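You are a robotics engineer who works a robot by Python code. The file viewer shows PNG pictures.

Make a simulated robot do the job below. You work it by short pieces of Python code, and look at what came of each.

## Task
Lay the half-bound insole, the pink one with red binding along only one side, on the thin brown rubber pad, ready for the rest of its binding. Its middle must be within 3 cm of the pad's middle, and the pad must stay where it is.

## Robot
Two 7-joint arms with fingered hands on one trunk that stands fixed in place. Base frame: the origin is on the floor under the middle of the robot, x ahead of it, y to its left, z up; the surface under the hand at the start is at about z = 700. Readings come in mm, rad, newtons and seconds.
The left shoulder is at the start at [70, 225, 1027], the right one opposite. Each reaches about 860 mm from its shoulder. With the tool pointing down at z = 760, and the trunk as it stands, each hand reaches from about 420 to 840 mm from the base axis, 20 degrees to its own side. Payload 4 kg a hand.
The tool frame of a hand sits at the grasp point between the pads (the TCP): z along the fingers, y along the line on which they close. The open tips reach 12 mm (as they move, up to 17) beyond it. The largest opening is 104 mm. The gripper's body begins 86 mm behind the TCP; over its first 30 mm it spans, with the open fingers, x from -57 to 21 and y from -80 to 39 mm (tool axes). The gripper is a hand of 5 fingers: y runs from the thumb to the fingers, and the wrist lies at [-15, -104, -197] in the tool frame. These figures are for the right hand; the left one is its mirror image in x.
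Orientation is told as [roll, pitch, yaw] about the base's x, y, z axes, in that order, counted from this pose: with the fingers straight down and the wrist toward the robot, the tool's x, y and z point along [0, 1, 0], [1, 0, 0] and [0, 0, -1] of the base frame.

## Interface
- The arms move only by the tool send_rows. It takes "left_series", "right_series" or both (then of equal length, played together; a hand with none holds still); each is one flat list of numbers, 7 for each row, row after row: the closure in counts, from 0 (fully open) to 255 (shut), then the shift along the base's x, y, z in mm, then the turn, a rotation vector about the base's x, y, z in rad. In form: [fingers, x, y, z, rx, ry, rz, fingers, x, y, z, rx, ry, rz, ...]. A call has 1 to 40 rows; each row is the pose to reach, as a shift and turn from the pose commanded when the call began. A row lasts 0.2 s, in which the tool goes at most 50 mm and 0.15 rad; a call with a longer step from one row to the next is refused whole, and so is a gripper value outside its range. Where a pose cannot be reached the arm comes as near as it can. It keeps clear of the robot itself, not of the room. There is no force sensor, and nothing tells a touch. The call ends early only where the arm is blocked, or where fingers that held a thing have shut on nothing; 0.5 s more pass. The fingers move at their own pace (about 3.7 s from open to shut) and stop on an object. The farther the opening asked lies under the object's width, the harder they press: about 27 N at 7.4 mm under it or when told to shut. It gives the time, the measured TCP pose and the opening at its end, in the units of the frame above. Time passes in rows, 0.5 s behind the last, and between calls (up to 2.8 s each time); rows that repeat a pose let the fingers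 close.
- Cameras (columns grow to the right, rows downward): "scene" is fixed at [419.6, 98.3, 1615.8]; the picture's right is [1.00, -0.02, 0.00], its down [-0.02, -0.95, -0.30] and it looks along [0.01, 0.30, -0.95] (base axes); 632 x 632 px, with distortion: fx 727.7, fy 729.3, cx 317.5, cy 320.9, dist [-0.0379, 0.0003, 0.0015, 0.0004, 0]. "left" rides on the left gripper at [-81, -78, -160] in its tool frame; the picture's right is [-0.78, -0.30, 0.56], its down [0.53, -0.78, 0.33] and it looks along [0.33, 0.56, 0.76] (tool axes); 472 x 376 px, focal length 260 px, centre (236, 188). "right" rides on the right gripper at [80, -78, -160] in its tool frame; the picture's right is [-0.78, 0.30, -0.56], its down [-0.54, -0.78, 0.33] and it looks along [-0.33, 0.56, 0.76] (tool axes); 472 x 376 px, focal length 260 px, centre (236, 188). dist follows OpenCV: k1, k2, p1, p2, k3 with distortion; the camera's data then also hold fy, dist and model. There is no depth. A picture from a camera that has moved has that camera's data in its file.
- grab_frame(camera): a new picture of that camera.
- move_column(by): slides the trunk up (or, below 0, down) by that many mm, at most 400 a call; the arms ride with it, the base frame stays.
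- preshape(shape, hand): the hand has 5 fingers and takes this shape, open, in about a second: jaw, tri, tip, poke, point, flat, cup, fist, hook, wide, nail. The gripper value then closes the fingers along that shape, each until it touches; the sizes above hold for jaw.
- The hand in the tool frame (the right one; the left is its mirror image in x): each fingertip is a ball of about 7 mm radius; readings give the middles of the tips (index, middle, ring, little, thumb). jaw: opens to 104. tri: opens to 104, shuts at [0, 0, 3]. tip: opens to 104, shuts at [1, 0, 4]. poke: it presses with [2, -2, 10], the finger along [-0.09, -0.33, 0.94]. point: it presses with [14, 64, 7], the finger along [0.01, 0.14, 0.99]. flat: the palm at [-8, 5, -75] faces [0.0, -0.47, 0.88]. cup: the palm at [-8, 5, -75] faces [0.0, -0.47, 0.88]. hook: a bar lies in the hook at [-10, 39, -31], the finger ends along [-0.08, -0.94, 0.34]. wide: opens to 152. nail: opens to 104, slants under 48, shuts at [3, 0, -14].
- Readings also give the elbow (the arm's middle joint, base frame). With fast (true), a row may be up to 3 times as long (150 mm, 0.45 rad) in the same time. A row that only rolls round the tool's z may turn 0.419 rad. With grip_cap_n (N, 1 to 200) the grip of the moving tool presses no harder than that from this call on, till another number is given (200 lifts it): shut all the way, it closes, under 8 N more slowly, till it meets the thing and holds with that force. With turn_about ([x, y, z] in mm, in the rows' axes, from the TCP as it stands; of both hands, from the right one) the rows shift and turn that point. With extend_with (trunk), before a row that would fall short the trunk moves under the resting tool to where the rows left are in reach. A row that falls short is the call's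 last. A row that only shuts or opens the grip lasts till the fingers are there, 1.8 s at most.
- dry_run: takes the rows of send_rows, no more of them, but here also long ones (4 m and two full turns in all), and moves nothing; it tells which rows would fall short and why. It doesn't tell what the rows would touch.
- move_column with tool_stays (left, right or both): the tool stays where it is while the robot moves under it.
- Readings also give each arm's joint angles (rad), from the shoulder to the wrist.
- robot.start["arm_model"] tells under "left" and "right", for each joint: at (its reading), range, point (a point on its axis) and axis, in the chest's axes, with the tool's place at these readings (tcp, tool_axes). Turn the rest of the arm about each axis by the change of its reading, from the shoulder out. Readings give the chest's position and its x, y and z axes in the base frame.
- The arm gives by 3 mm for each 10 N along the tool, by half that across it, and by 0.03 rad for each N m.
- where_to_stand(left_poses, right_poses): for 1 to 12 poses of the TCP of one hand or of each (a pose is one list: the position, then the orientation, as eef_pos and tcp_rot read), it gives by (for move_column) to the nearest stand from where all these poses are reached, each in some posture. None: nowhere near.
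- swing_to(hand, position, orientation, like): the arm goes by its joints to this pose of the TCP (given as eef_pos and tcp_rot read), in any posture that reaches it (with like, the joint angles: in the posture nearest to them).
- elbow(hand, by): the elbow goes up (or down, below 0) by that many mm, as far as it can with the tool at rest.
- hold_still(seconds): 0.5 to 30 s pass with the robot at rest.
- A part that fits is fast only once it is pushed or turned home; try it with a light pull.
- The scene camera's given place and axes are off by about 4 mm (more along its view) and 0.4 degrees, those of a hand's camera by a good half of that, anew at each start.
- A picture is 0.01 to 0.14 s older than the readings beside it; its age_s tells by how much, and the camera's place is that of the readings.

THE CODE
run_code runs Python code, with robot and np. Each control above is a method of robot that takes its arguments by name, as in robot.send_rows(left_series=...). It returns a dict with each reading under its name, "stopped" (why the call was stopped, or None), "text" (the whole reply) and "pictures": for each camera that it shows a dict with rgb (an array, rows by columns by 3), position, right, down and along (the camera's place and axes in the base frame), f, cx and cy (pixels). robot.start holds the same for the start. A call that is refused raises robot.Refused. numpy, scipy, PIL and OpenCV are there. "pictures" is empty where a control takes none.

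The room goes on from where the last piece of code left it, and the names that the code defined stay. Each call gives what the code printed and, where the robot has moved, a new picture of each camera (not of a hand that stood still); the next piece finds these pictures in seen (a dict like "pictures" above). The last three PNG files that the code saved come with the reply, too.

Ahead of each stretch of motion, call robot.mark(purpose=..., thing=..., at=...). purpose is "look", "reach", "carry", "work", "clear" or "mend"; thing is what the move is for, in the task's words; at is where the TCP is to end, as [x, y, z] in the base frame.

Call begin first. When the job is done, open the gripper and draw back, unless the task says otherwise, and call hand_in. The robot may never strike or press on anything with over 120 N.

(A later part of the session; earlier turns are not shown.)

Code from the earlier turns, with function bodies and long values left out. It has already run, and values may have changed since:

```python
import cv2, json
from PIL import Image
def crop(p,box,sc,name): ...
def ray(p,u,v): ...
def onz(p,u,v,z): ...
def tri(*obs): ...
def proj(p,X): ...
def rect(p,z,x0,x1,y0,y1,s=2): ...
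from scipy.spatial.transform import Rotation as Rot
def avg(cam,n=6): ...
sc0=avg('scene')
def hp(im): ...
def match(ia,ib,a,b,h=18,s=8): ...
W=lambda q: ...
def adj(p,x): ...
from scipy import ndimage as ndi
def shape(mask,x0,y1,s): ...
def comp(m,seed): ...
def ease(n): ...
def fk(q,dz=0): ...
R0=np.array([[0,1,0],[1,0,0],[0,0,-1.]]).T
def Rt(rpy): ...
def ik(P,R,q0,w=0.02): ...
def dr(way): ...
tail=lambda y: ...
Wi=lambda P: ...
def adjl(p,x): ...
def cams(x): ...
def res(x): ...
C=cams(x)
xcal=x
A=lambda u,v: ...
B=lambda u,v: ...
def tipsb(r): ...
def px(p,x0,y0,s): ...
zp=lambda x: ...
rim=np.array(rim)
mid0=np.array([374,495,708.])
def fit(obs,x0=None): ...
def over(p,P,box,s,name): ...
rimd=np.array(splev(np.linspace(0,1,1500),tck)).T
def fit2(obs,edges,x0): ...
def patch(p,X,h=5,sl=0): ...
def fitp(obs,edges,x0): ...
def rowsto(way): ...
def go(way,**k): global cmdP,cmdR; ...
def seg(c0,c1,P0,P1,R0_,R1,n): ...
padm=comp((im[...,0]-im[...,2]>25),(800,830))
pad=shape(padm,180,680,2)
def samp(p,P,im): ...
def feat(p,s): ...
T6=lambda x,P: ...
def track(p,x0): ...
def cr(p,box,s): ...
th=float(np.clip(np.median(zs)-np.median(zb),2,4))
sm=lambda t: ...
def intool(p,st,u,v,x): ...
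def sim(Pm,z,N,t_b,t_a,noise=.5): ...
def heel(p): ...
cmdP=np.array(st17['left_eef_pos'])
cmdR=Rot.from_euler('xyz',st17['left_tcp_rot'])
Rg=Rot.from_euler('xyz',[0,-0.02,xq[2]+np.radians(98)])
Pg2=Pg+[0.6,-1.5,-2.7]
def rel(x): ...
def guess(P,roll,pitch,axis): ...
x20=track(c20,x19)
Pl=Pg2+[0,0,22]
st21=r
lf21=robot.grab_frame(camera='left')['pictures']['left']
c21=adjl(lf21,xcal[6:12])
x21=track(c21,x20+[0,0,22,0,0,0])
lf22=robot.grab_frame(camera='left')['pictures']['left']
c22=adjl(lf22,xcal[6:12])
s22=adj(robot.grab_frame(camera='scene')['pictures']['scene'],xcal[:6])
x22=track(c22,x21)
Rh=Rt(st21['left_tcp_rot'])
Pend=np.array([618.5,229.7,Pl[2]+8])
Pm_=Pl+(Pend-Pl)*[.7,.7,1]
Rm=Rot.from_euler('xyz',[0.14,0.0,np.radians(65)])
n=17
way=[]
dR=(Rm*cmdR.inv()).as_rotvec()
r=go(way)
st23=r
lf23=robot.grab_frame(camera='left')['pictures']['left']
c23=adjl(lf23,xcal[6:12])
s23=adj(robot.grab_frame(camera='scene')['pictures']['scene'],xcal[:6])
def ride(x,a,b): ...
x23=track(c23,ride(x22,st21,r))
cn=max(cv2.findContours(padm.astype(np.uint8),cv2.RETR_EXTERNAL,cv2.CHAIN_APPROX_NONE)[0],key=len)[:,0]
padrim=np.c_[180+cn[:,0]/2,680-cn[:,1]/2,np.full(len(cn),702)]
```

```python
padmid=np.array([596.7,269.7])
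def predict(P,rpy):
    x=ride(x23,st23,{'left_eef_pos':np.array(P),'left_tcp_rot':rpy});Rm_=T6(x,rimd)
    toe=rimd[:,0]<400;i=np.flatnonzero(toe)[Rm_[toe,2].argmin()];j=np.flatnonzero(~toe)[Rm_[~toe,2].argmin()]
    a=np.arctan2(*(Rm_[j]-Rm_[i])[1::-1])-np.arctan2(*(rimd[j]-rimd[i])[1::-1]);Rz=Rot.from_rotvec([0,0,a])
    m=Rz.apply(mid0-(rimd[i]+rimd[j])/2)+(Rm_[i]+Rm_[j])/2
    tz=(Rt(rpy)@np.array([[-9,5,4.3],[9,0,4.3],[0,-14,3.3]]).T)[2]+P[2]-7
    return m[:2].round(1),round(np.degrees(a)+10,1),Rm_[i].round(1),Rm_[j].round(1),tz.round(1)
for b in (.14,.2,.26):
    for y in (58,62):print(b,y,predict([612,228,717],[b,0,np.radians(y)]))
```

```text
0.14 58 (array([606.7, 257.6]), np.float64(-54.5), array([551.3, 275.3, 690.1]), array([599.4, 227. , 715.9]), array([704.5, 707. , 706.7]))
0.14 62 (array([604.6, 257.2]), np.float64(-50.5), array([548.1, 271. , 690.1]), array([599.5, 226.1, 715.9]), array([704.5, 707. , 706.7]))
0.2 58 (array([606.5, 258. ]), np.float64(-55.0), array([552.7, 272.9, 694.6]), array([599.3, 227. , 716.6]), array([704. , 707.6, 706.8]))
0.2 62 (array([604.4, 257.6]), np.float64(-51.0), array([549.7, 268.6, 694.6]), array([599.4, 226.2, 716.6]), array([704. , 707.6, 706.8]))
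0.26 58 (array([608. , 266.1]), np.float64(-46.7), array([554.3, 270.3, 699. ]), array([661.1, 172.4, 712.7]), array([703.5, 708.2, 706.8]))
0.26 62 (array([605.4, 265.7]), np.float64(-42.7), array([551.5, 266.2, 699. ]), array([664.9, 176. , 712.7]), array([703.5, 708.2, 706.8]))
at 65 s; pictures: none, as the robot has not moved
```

```python
Pp=np.array([600,229.5,717.3]);Rp=Rot.from_euler('xyz',[0.28,0,np.radians(60)]);print(predict(Pp+[0,1,.5],[.28,0,np.radians(60)]))
n=13;way=[];dR=(Rp*cmdR.inv()).as_rotvec()
for k in range(1,n+1):
    e=sm(k/9);way.append((255,cmdP+(Pp-cmdP)*[e,e,sm((k-4)/9)],Rot.from_rotvec(dR*e)*cmdR))
yt=Rp.as_matrix()@R0[:,1];Po_=Pp+8*yt
opn=seg(255,40,Pp,Po_,Rp,Rp,15)
t=robot.dry_run(left_series=rowsto(way+opn+[(40,Po_+[0,0,40],Rp)]))['text'];print(t)
if t.startswith('every'):
    robot.mark(purpose="carry",thing="half-bound insole",at=Po_.tolist())
    r=go(way+opn);st24=r
    lf24=robot.grab_frame(camera='left')['pictures']['left'];c24=adjl(lf24,xcal[6:12]);over(c24,padrim,(110,100,440,376),3,'c.png')
```

```text
(array([594.5, 268.6]), np.float64(-44.7), array([541.6, 269.9, 701.2]), array([651.6, 176.4, 712. ]), array([704.2, 709.2, 707.6]))
every row is in reach
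left fingertips at the last pose, as now bent (base frame): [[612.0, 238.0, 753.0], [595.0, 241.0, 758.0], [596.0, 236.0, 829.0], [586.0, 240.0, 836.0], [594.0, 225.0, 756.0]]
{'stopped': None, 'time': 73.3, 'left_eef_pos': [603.6, 238.3, 718.5], 'left_tcp_rot': [0.281, 0.0, 1.046], 'left_opening': 86.7, 'left_fingertips': [[-9.7, 51.2, 4.2], [7.4, 50.6, 3.7], [25.3, -7.5, -55.1], [36.1, -9.1, -62.3], [-0.8, -51.7, 2.9]], 'left_joint angles': [1.354, 0.435, -1.576, 1.279, 0.866, -1.862, 1.768], 'left_elbow': [371.3, 346.8, 961.1]}
[[636.3 278.5 711.8]
 [621.9 286.2 717. ]
 [577.7 193.6 715.5]]
at 73 s; pictures: scene, left, c.png
```

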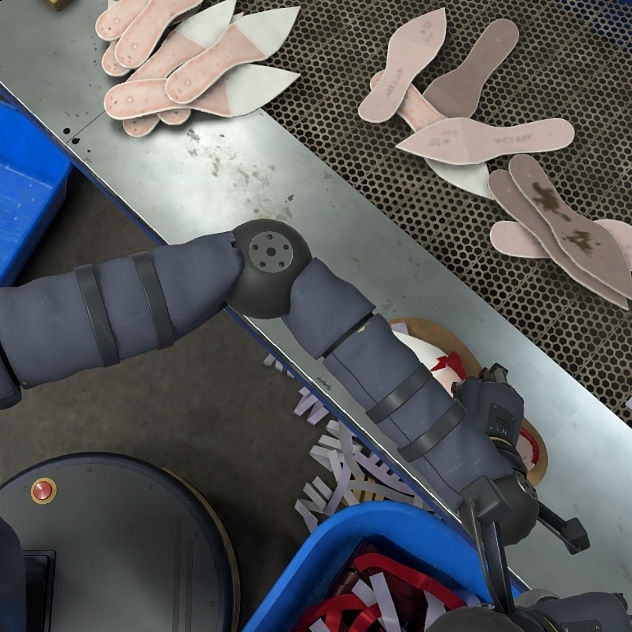

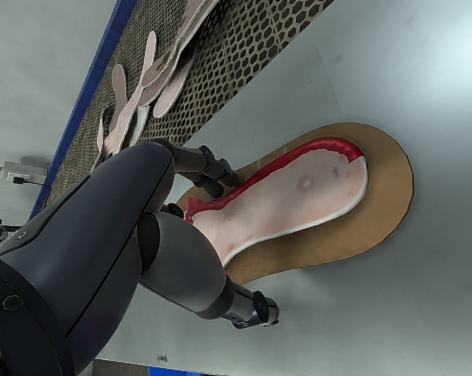

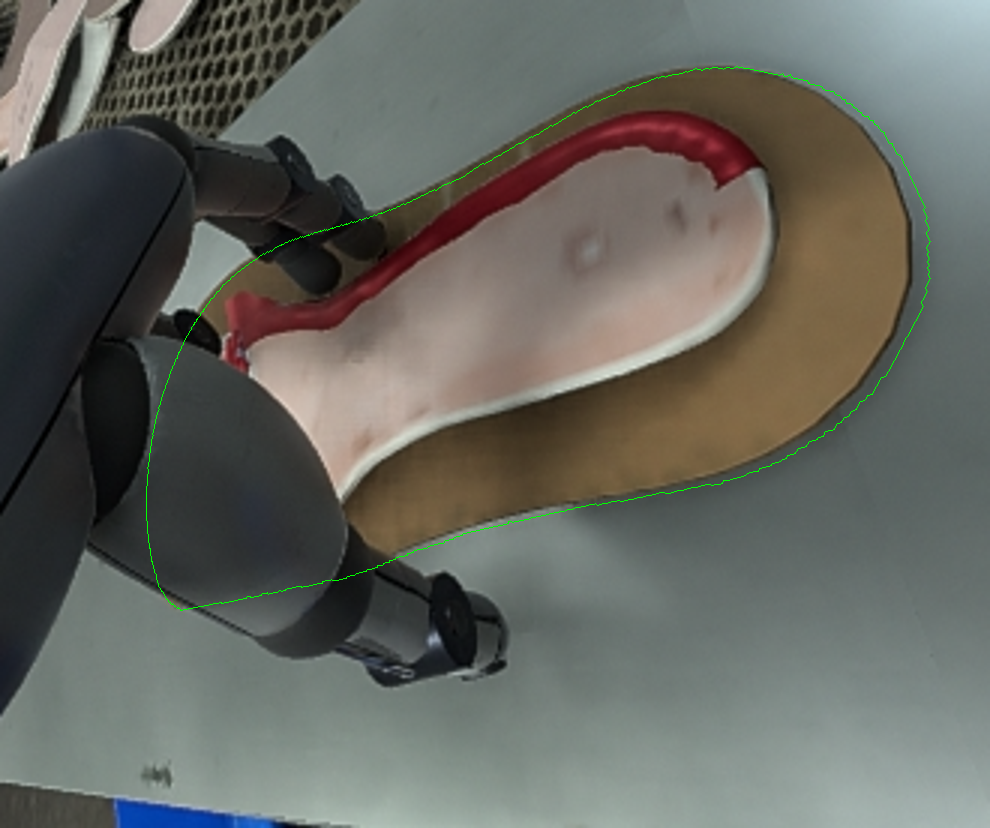

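```python
N_=px(c24,110,100,3);c24z=dict(c24);c24z['position']=c24['position']-[0,0,th];N_=px(c24z,110,100,3)
xq,Tq=fitp([('rivet',N_(588,250)),('dot',N_(679,216)),('dot2',N_(713,225)),('inner',N_(717,189)),('smudge',N_(362,441)),('corner',N_(333,327))],[N_(480,185),N_(650,112),N_(776,230),N_(600,383),N_(450,425)],[615,250,-.95])
m=Tq(mid0)[:2];print(xq,np.degrees(xq[2])+10,m,np.linalg.norm(m-padmid));print('tip gaps',[round(np.linalg.norm(Tq(rimd)[:,:2]-t[:2],axis=1).min()-7,1) for t in tipsb(st24)[[0,1,4]]])
if np.linalg.norm(m-padmid)<18:
    Pe=np.array([440,450,860.]);Re=Rot.from_euler('xyz',[0,0,np.radians(45)]);dR=(Re*cmdR.inv()).as_rotvec();n=17;way=[]
    for k in range(1,n+1):
        e=sm((k-4)/13);P0_=cmdP+6*yt*sm(k/2)
        way.append((max(0,40-10*k),P0_+(Pe-P0_)*[e,e,sm(k/12)],Rot.from_rotvec(dR*sm((k-1)/11))*cmdR))
    t=robot.dry_run(left_series=rowsto(way))['text'];print(t)
    if t.startswith('every'):
        robot.mark(purpose="clear",thing="half-bound insole",at=Pe.tolist())
        r=go(way);st25=r
```

```text
[ 0.5 -0.4 -0.2 -0.1 -0.6 -0.1 -1.   0.4  1.1 -0.5  2.5 -0.3 -2.8 -0.8
 -0.2 -1.6 -0.6]
[614.11610522 248.24287138  -0.89756804] -41.42686045240775 [588.4583877  269.98986041] 8.246707974868153
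tip gaps [np.float64(8.7), np.float64(1.5), np.float64(35.0)]
every row is in reach
left fingertips at the last pose, as now bent (base frame): [[482.0, 480.0, 857.0], [470.0, 492.0, 857.0], [417.0, 463.0, 916.0], [407.0, 470.0, 923.0], [403.0, 414.0, 858.0]]
{'stopped': None, 'time': 77.0, 'left_eef_pos': [438.5, 450.7, 861.0], 'left_tcp_rot': [0.003, -0.001, 0.785], 'left_opening': 97.3, 'left_fingertips': [[-8.6, 58.8, 3.3], [7.7, 59.0, 3.8], [25.3, -7.5, -55.1], [36.1, -9.1, -62.3], [0.2, -58.8, 1.0]], 'left_joint angles': [1.478, 1.555, -1.372, 2.19, 0.991, -1.553, 1.396], 'left_elbow': [96.3, 553.7, 1031.1]}
[[486.2 486.2 857.7]
 [474.8 497.9 857.3]
 [396.8 409.3 859.9]]
at 77 s; pictures: scene, left
```

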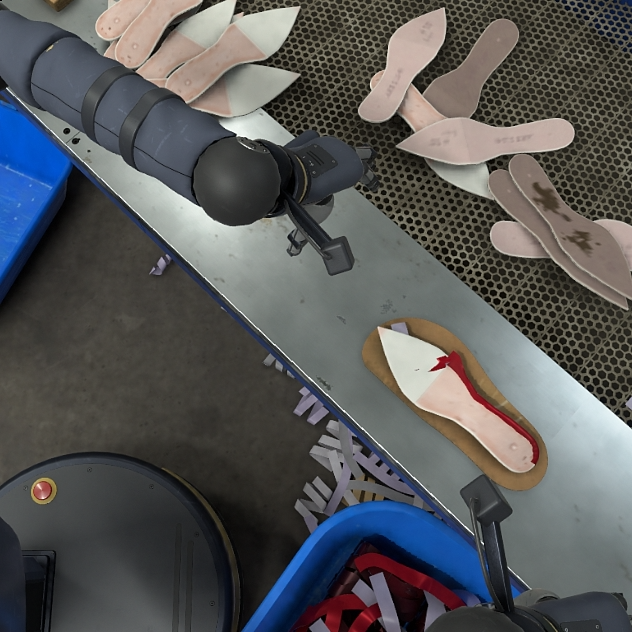

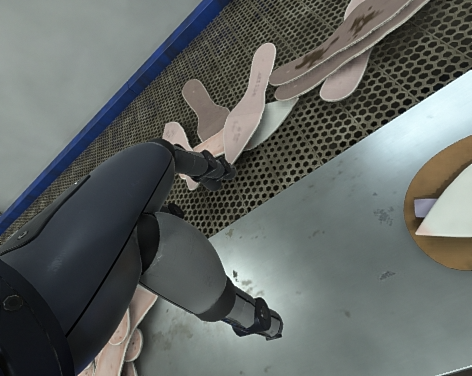

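```python
scf=avg('scene',4);sf=adj(scf,xcal[:6]);over(sf,padrim,(340,290,580,510),4,'a.png')
im=rect(sf,708,180,780,100,680).astype(int);mm=(im[...,2]>135)&(im[...,0]>170)&ndi.binary_erosion(padm,iterations=4)
s_=shape(comp(mm,Wi([592,268])),180,680,2);print(s_,pad,np.linalg.norm(s_['c']-pad['c']),np.linalg.norm(s_['mid']-pad['mid']))
d=np.abs(cv2.GaussianBlur(scf['rgb'],(0,0),1).astype(int)-cv2.GaussianBlur(sc0['rgb'],(0,0),1));Image.fromarray(np.clip(d*3,0,255).astype(np.uint8)).save('b.png')
crop(avg('right',3),(0,110,160,260),5,'c.png')
```

```text
{'c': array([585.3, 270. ]), 'mid': array([588.1, 268. ]), 'ang': np.float64(-44.1), 'L': np.float64(257.4), 'Wd': np.float64(75.7)} {'c': array([593.1, 270.8]), 'mid': array([600.3, 268.6]), 'ang': np.float64(-46.3), 'L': np.float64(277.6), 'Wd': np.float64(111.8)} 7.840918313565132 12.214745187681908
at 81 s; pictures: a.png, b.png, c.png
```

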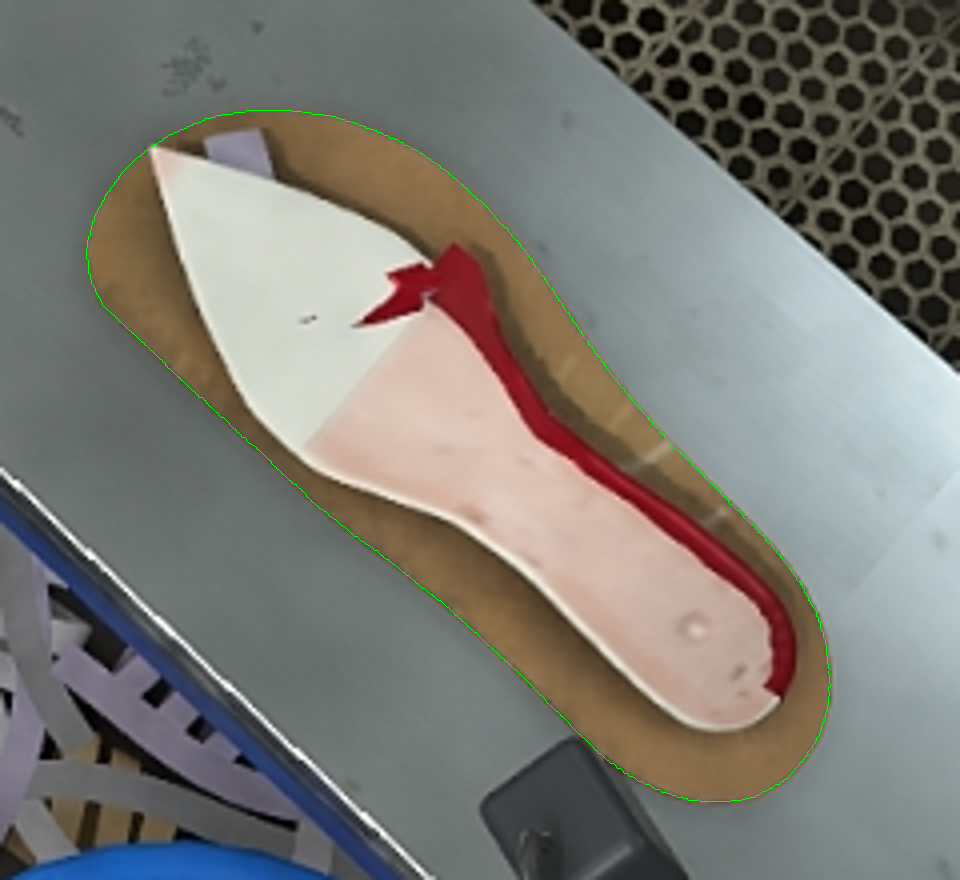

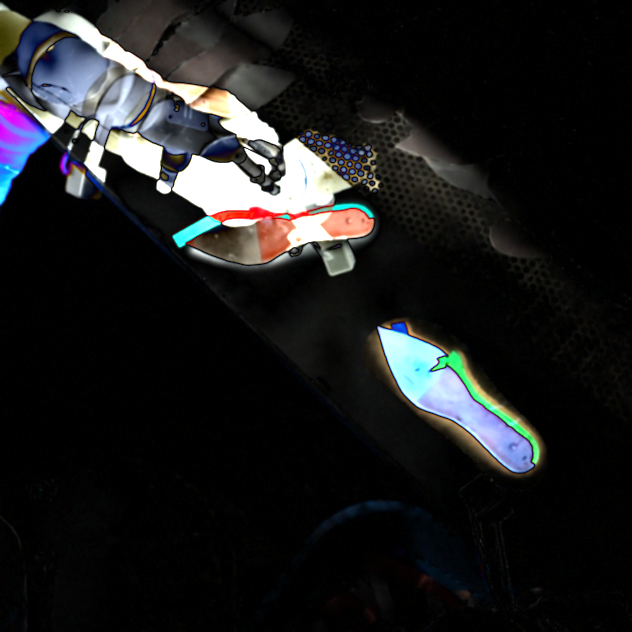

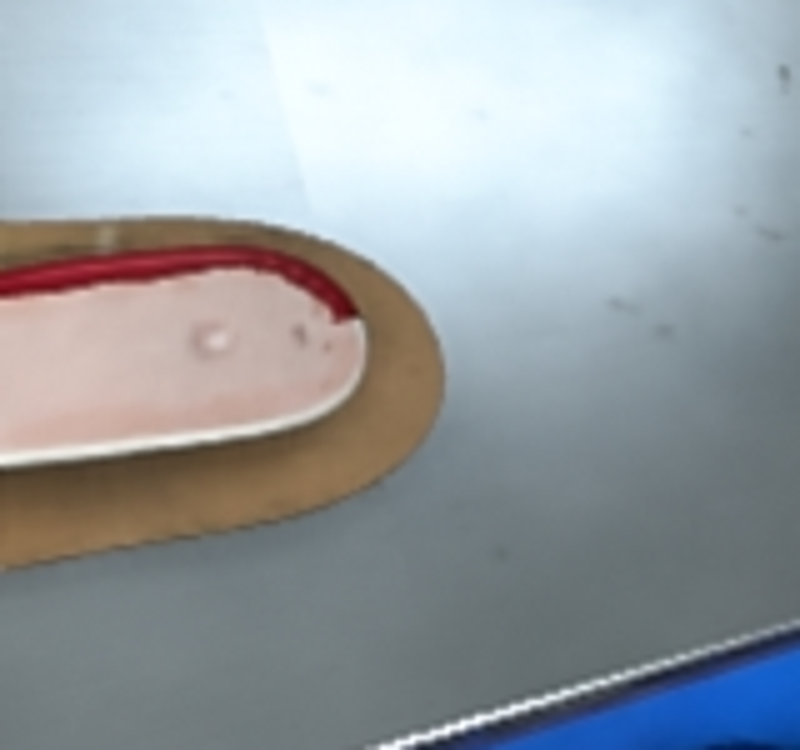

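```python
sg=avg('scene',3);lg=avg('left',3)
def g_(p,b):return cv2.cvtColor(p['rgb'],cv2.COLOR_RGB2GRAY).astype(np.float32)[b[1]:b[3],b[0]:b[2]]
for a,b,box in((seen['scene'],sg,(370,318,470,420)),(seen['scene'],sg,(470,400,545,480)),(seen['left'],lg,(405,150,472,250))):
    print(cv2.findTransformECC(g_(a,box),g_(b,box),np.eye(2,3,dtype=np.float32),cv2.MOTION_TRANSLATION)[1][:,2])
Z=px(sf,340,290,4);Rr=px(C['r'],0,110,5)
print('rivet',tri(Z(696,628),Rr(213,340)),'dot',tri(Z(738,671),Rr(301,333)))
crop(lg,(392,140,472,270),8,'c.png')
print('tip',tri(Z(151,148),(adjl(lg,xcal[6:12]),414.5,234)))
print('smudge',tri(Z(472,515),px(c24,110,100,3)(362,441)),'fold',tri(Z(456,243),px(c24,110,100,3)(228,298)))
```

```text
[-0.00307153 -0.00035859]
[0.00810195 0.00314691]
[0.10872298 0.4287418 ]
rivet (array([659. , 204.1, 716.1]), [0.2, 0.2]) dot (array([671.2, 190.7, 715.2]), [0.2, 0.2])
tip (array([498.7, 358.9, 718.4]), [0.4, 0.4])
smudge (array([592.9, 239.8, 720.5]), [1.0, 1.0]) fold (array([594.4, 326.2, 718. ]), [0.7, 0.7])
at 85 s; pictures: c.png
```

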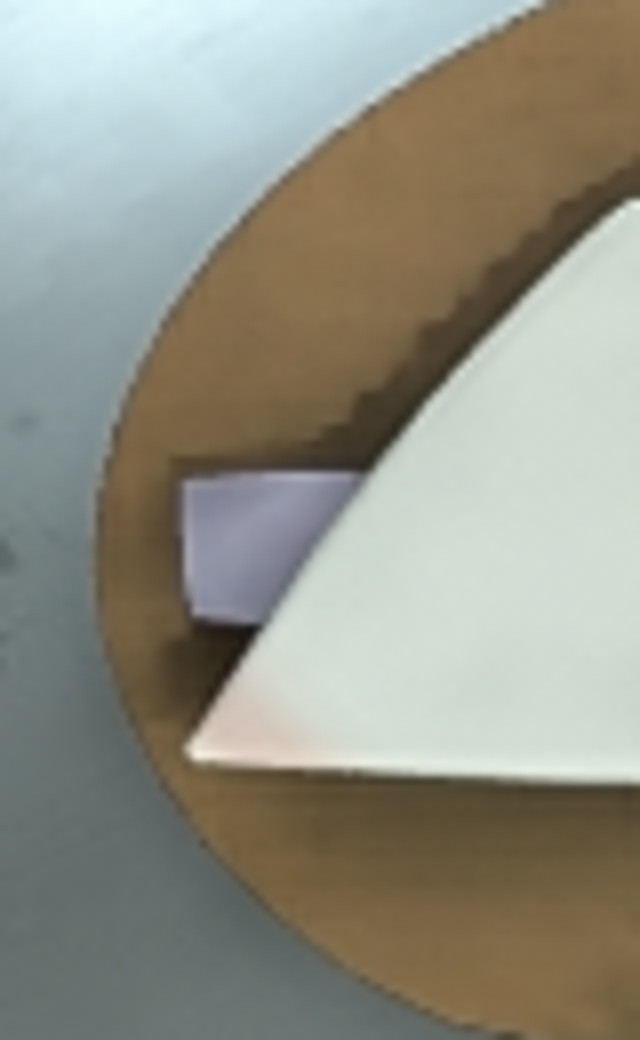

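```python
N_=px(c24,110,100,3);Lg=px(adjl(lg,xcal[6:12]),392,140,8)
xe,Te=fit2([('rivet',Z(696,628),.5),('dot',Z(738,671),.5),('tip',Z(151,148),.5),('lf',Z(303,447),1),('smudge',Z(472,515),.5),('corner',Z(535,437),.7),('rivet',Rr(213,340),.7),('dot',Rr(301,333),.7),('tip',Lg(184,756),1),('rivet',N_(588,250),2),('dot',N_(679,216),2),('smudge',N_(362,441),2),('corner',N_(333,327),2)],
 [(Z(243,397),.5),(Z(330,477),.5),(Z(370,220),.5),(Z(600,652),.5),(Lg(620,783),1),(Lg(630,198),1),(N_(480,185),2),(N_(650,112),2),(N_(776,230),2),(N_(600,383),2)],np.r_[614,248,719,0,0,-.9])
print(rel(xe));print('heel rim z',Te(rim[12:16])[:,2].round(1),'at start',rim[12:16,2].round(1));print('ball rim z',Te(rim[[3,22]])[:,2].round(1),'at start',rim[[3,22],2].round(1))
```

```text
res [ 0.2 -0.4  0.6  0.2  0.1 -1.5 -0.5  0.5  0.1  0.2  0.  -0.3  0.2 -0.8
  0.  -0.1 -0.1  0.2  0.   0.3 -0.   0.3  1.2  1.1 -0.2  0.7 -0.5 -1.
  1.   0.3  0.5 -3.8  0.3  1.2  1.   1.2] sd [0.288 0.318 0.975 0.034 0.019 0.004]
{'piv': [613.3, 244.3, 722.1], 'roll': np.float64(10.5), 'pitch': np.float64(0.1), 'axis': np.float64(-41.7), 'mid': [588.4, 267.0, 716.1], 'low': [532.0, 272.0, 703.6]}
heel rim z [714.9 711.  708.6 709.5] at start [704.4 703.  703.3 706. ]
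ball rim z [716.7 703.7] at start [702.1 701.7]
at 85 s; pictures: none, as the robot has not moved
```

Request:
hand_in()

```text
Handed in.
```

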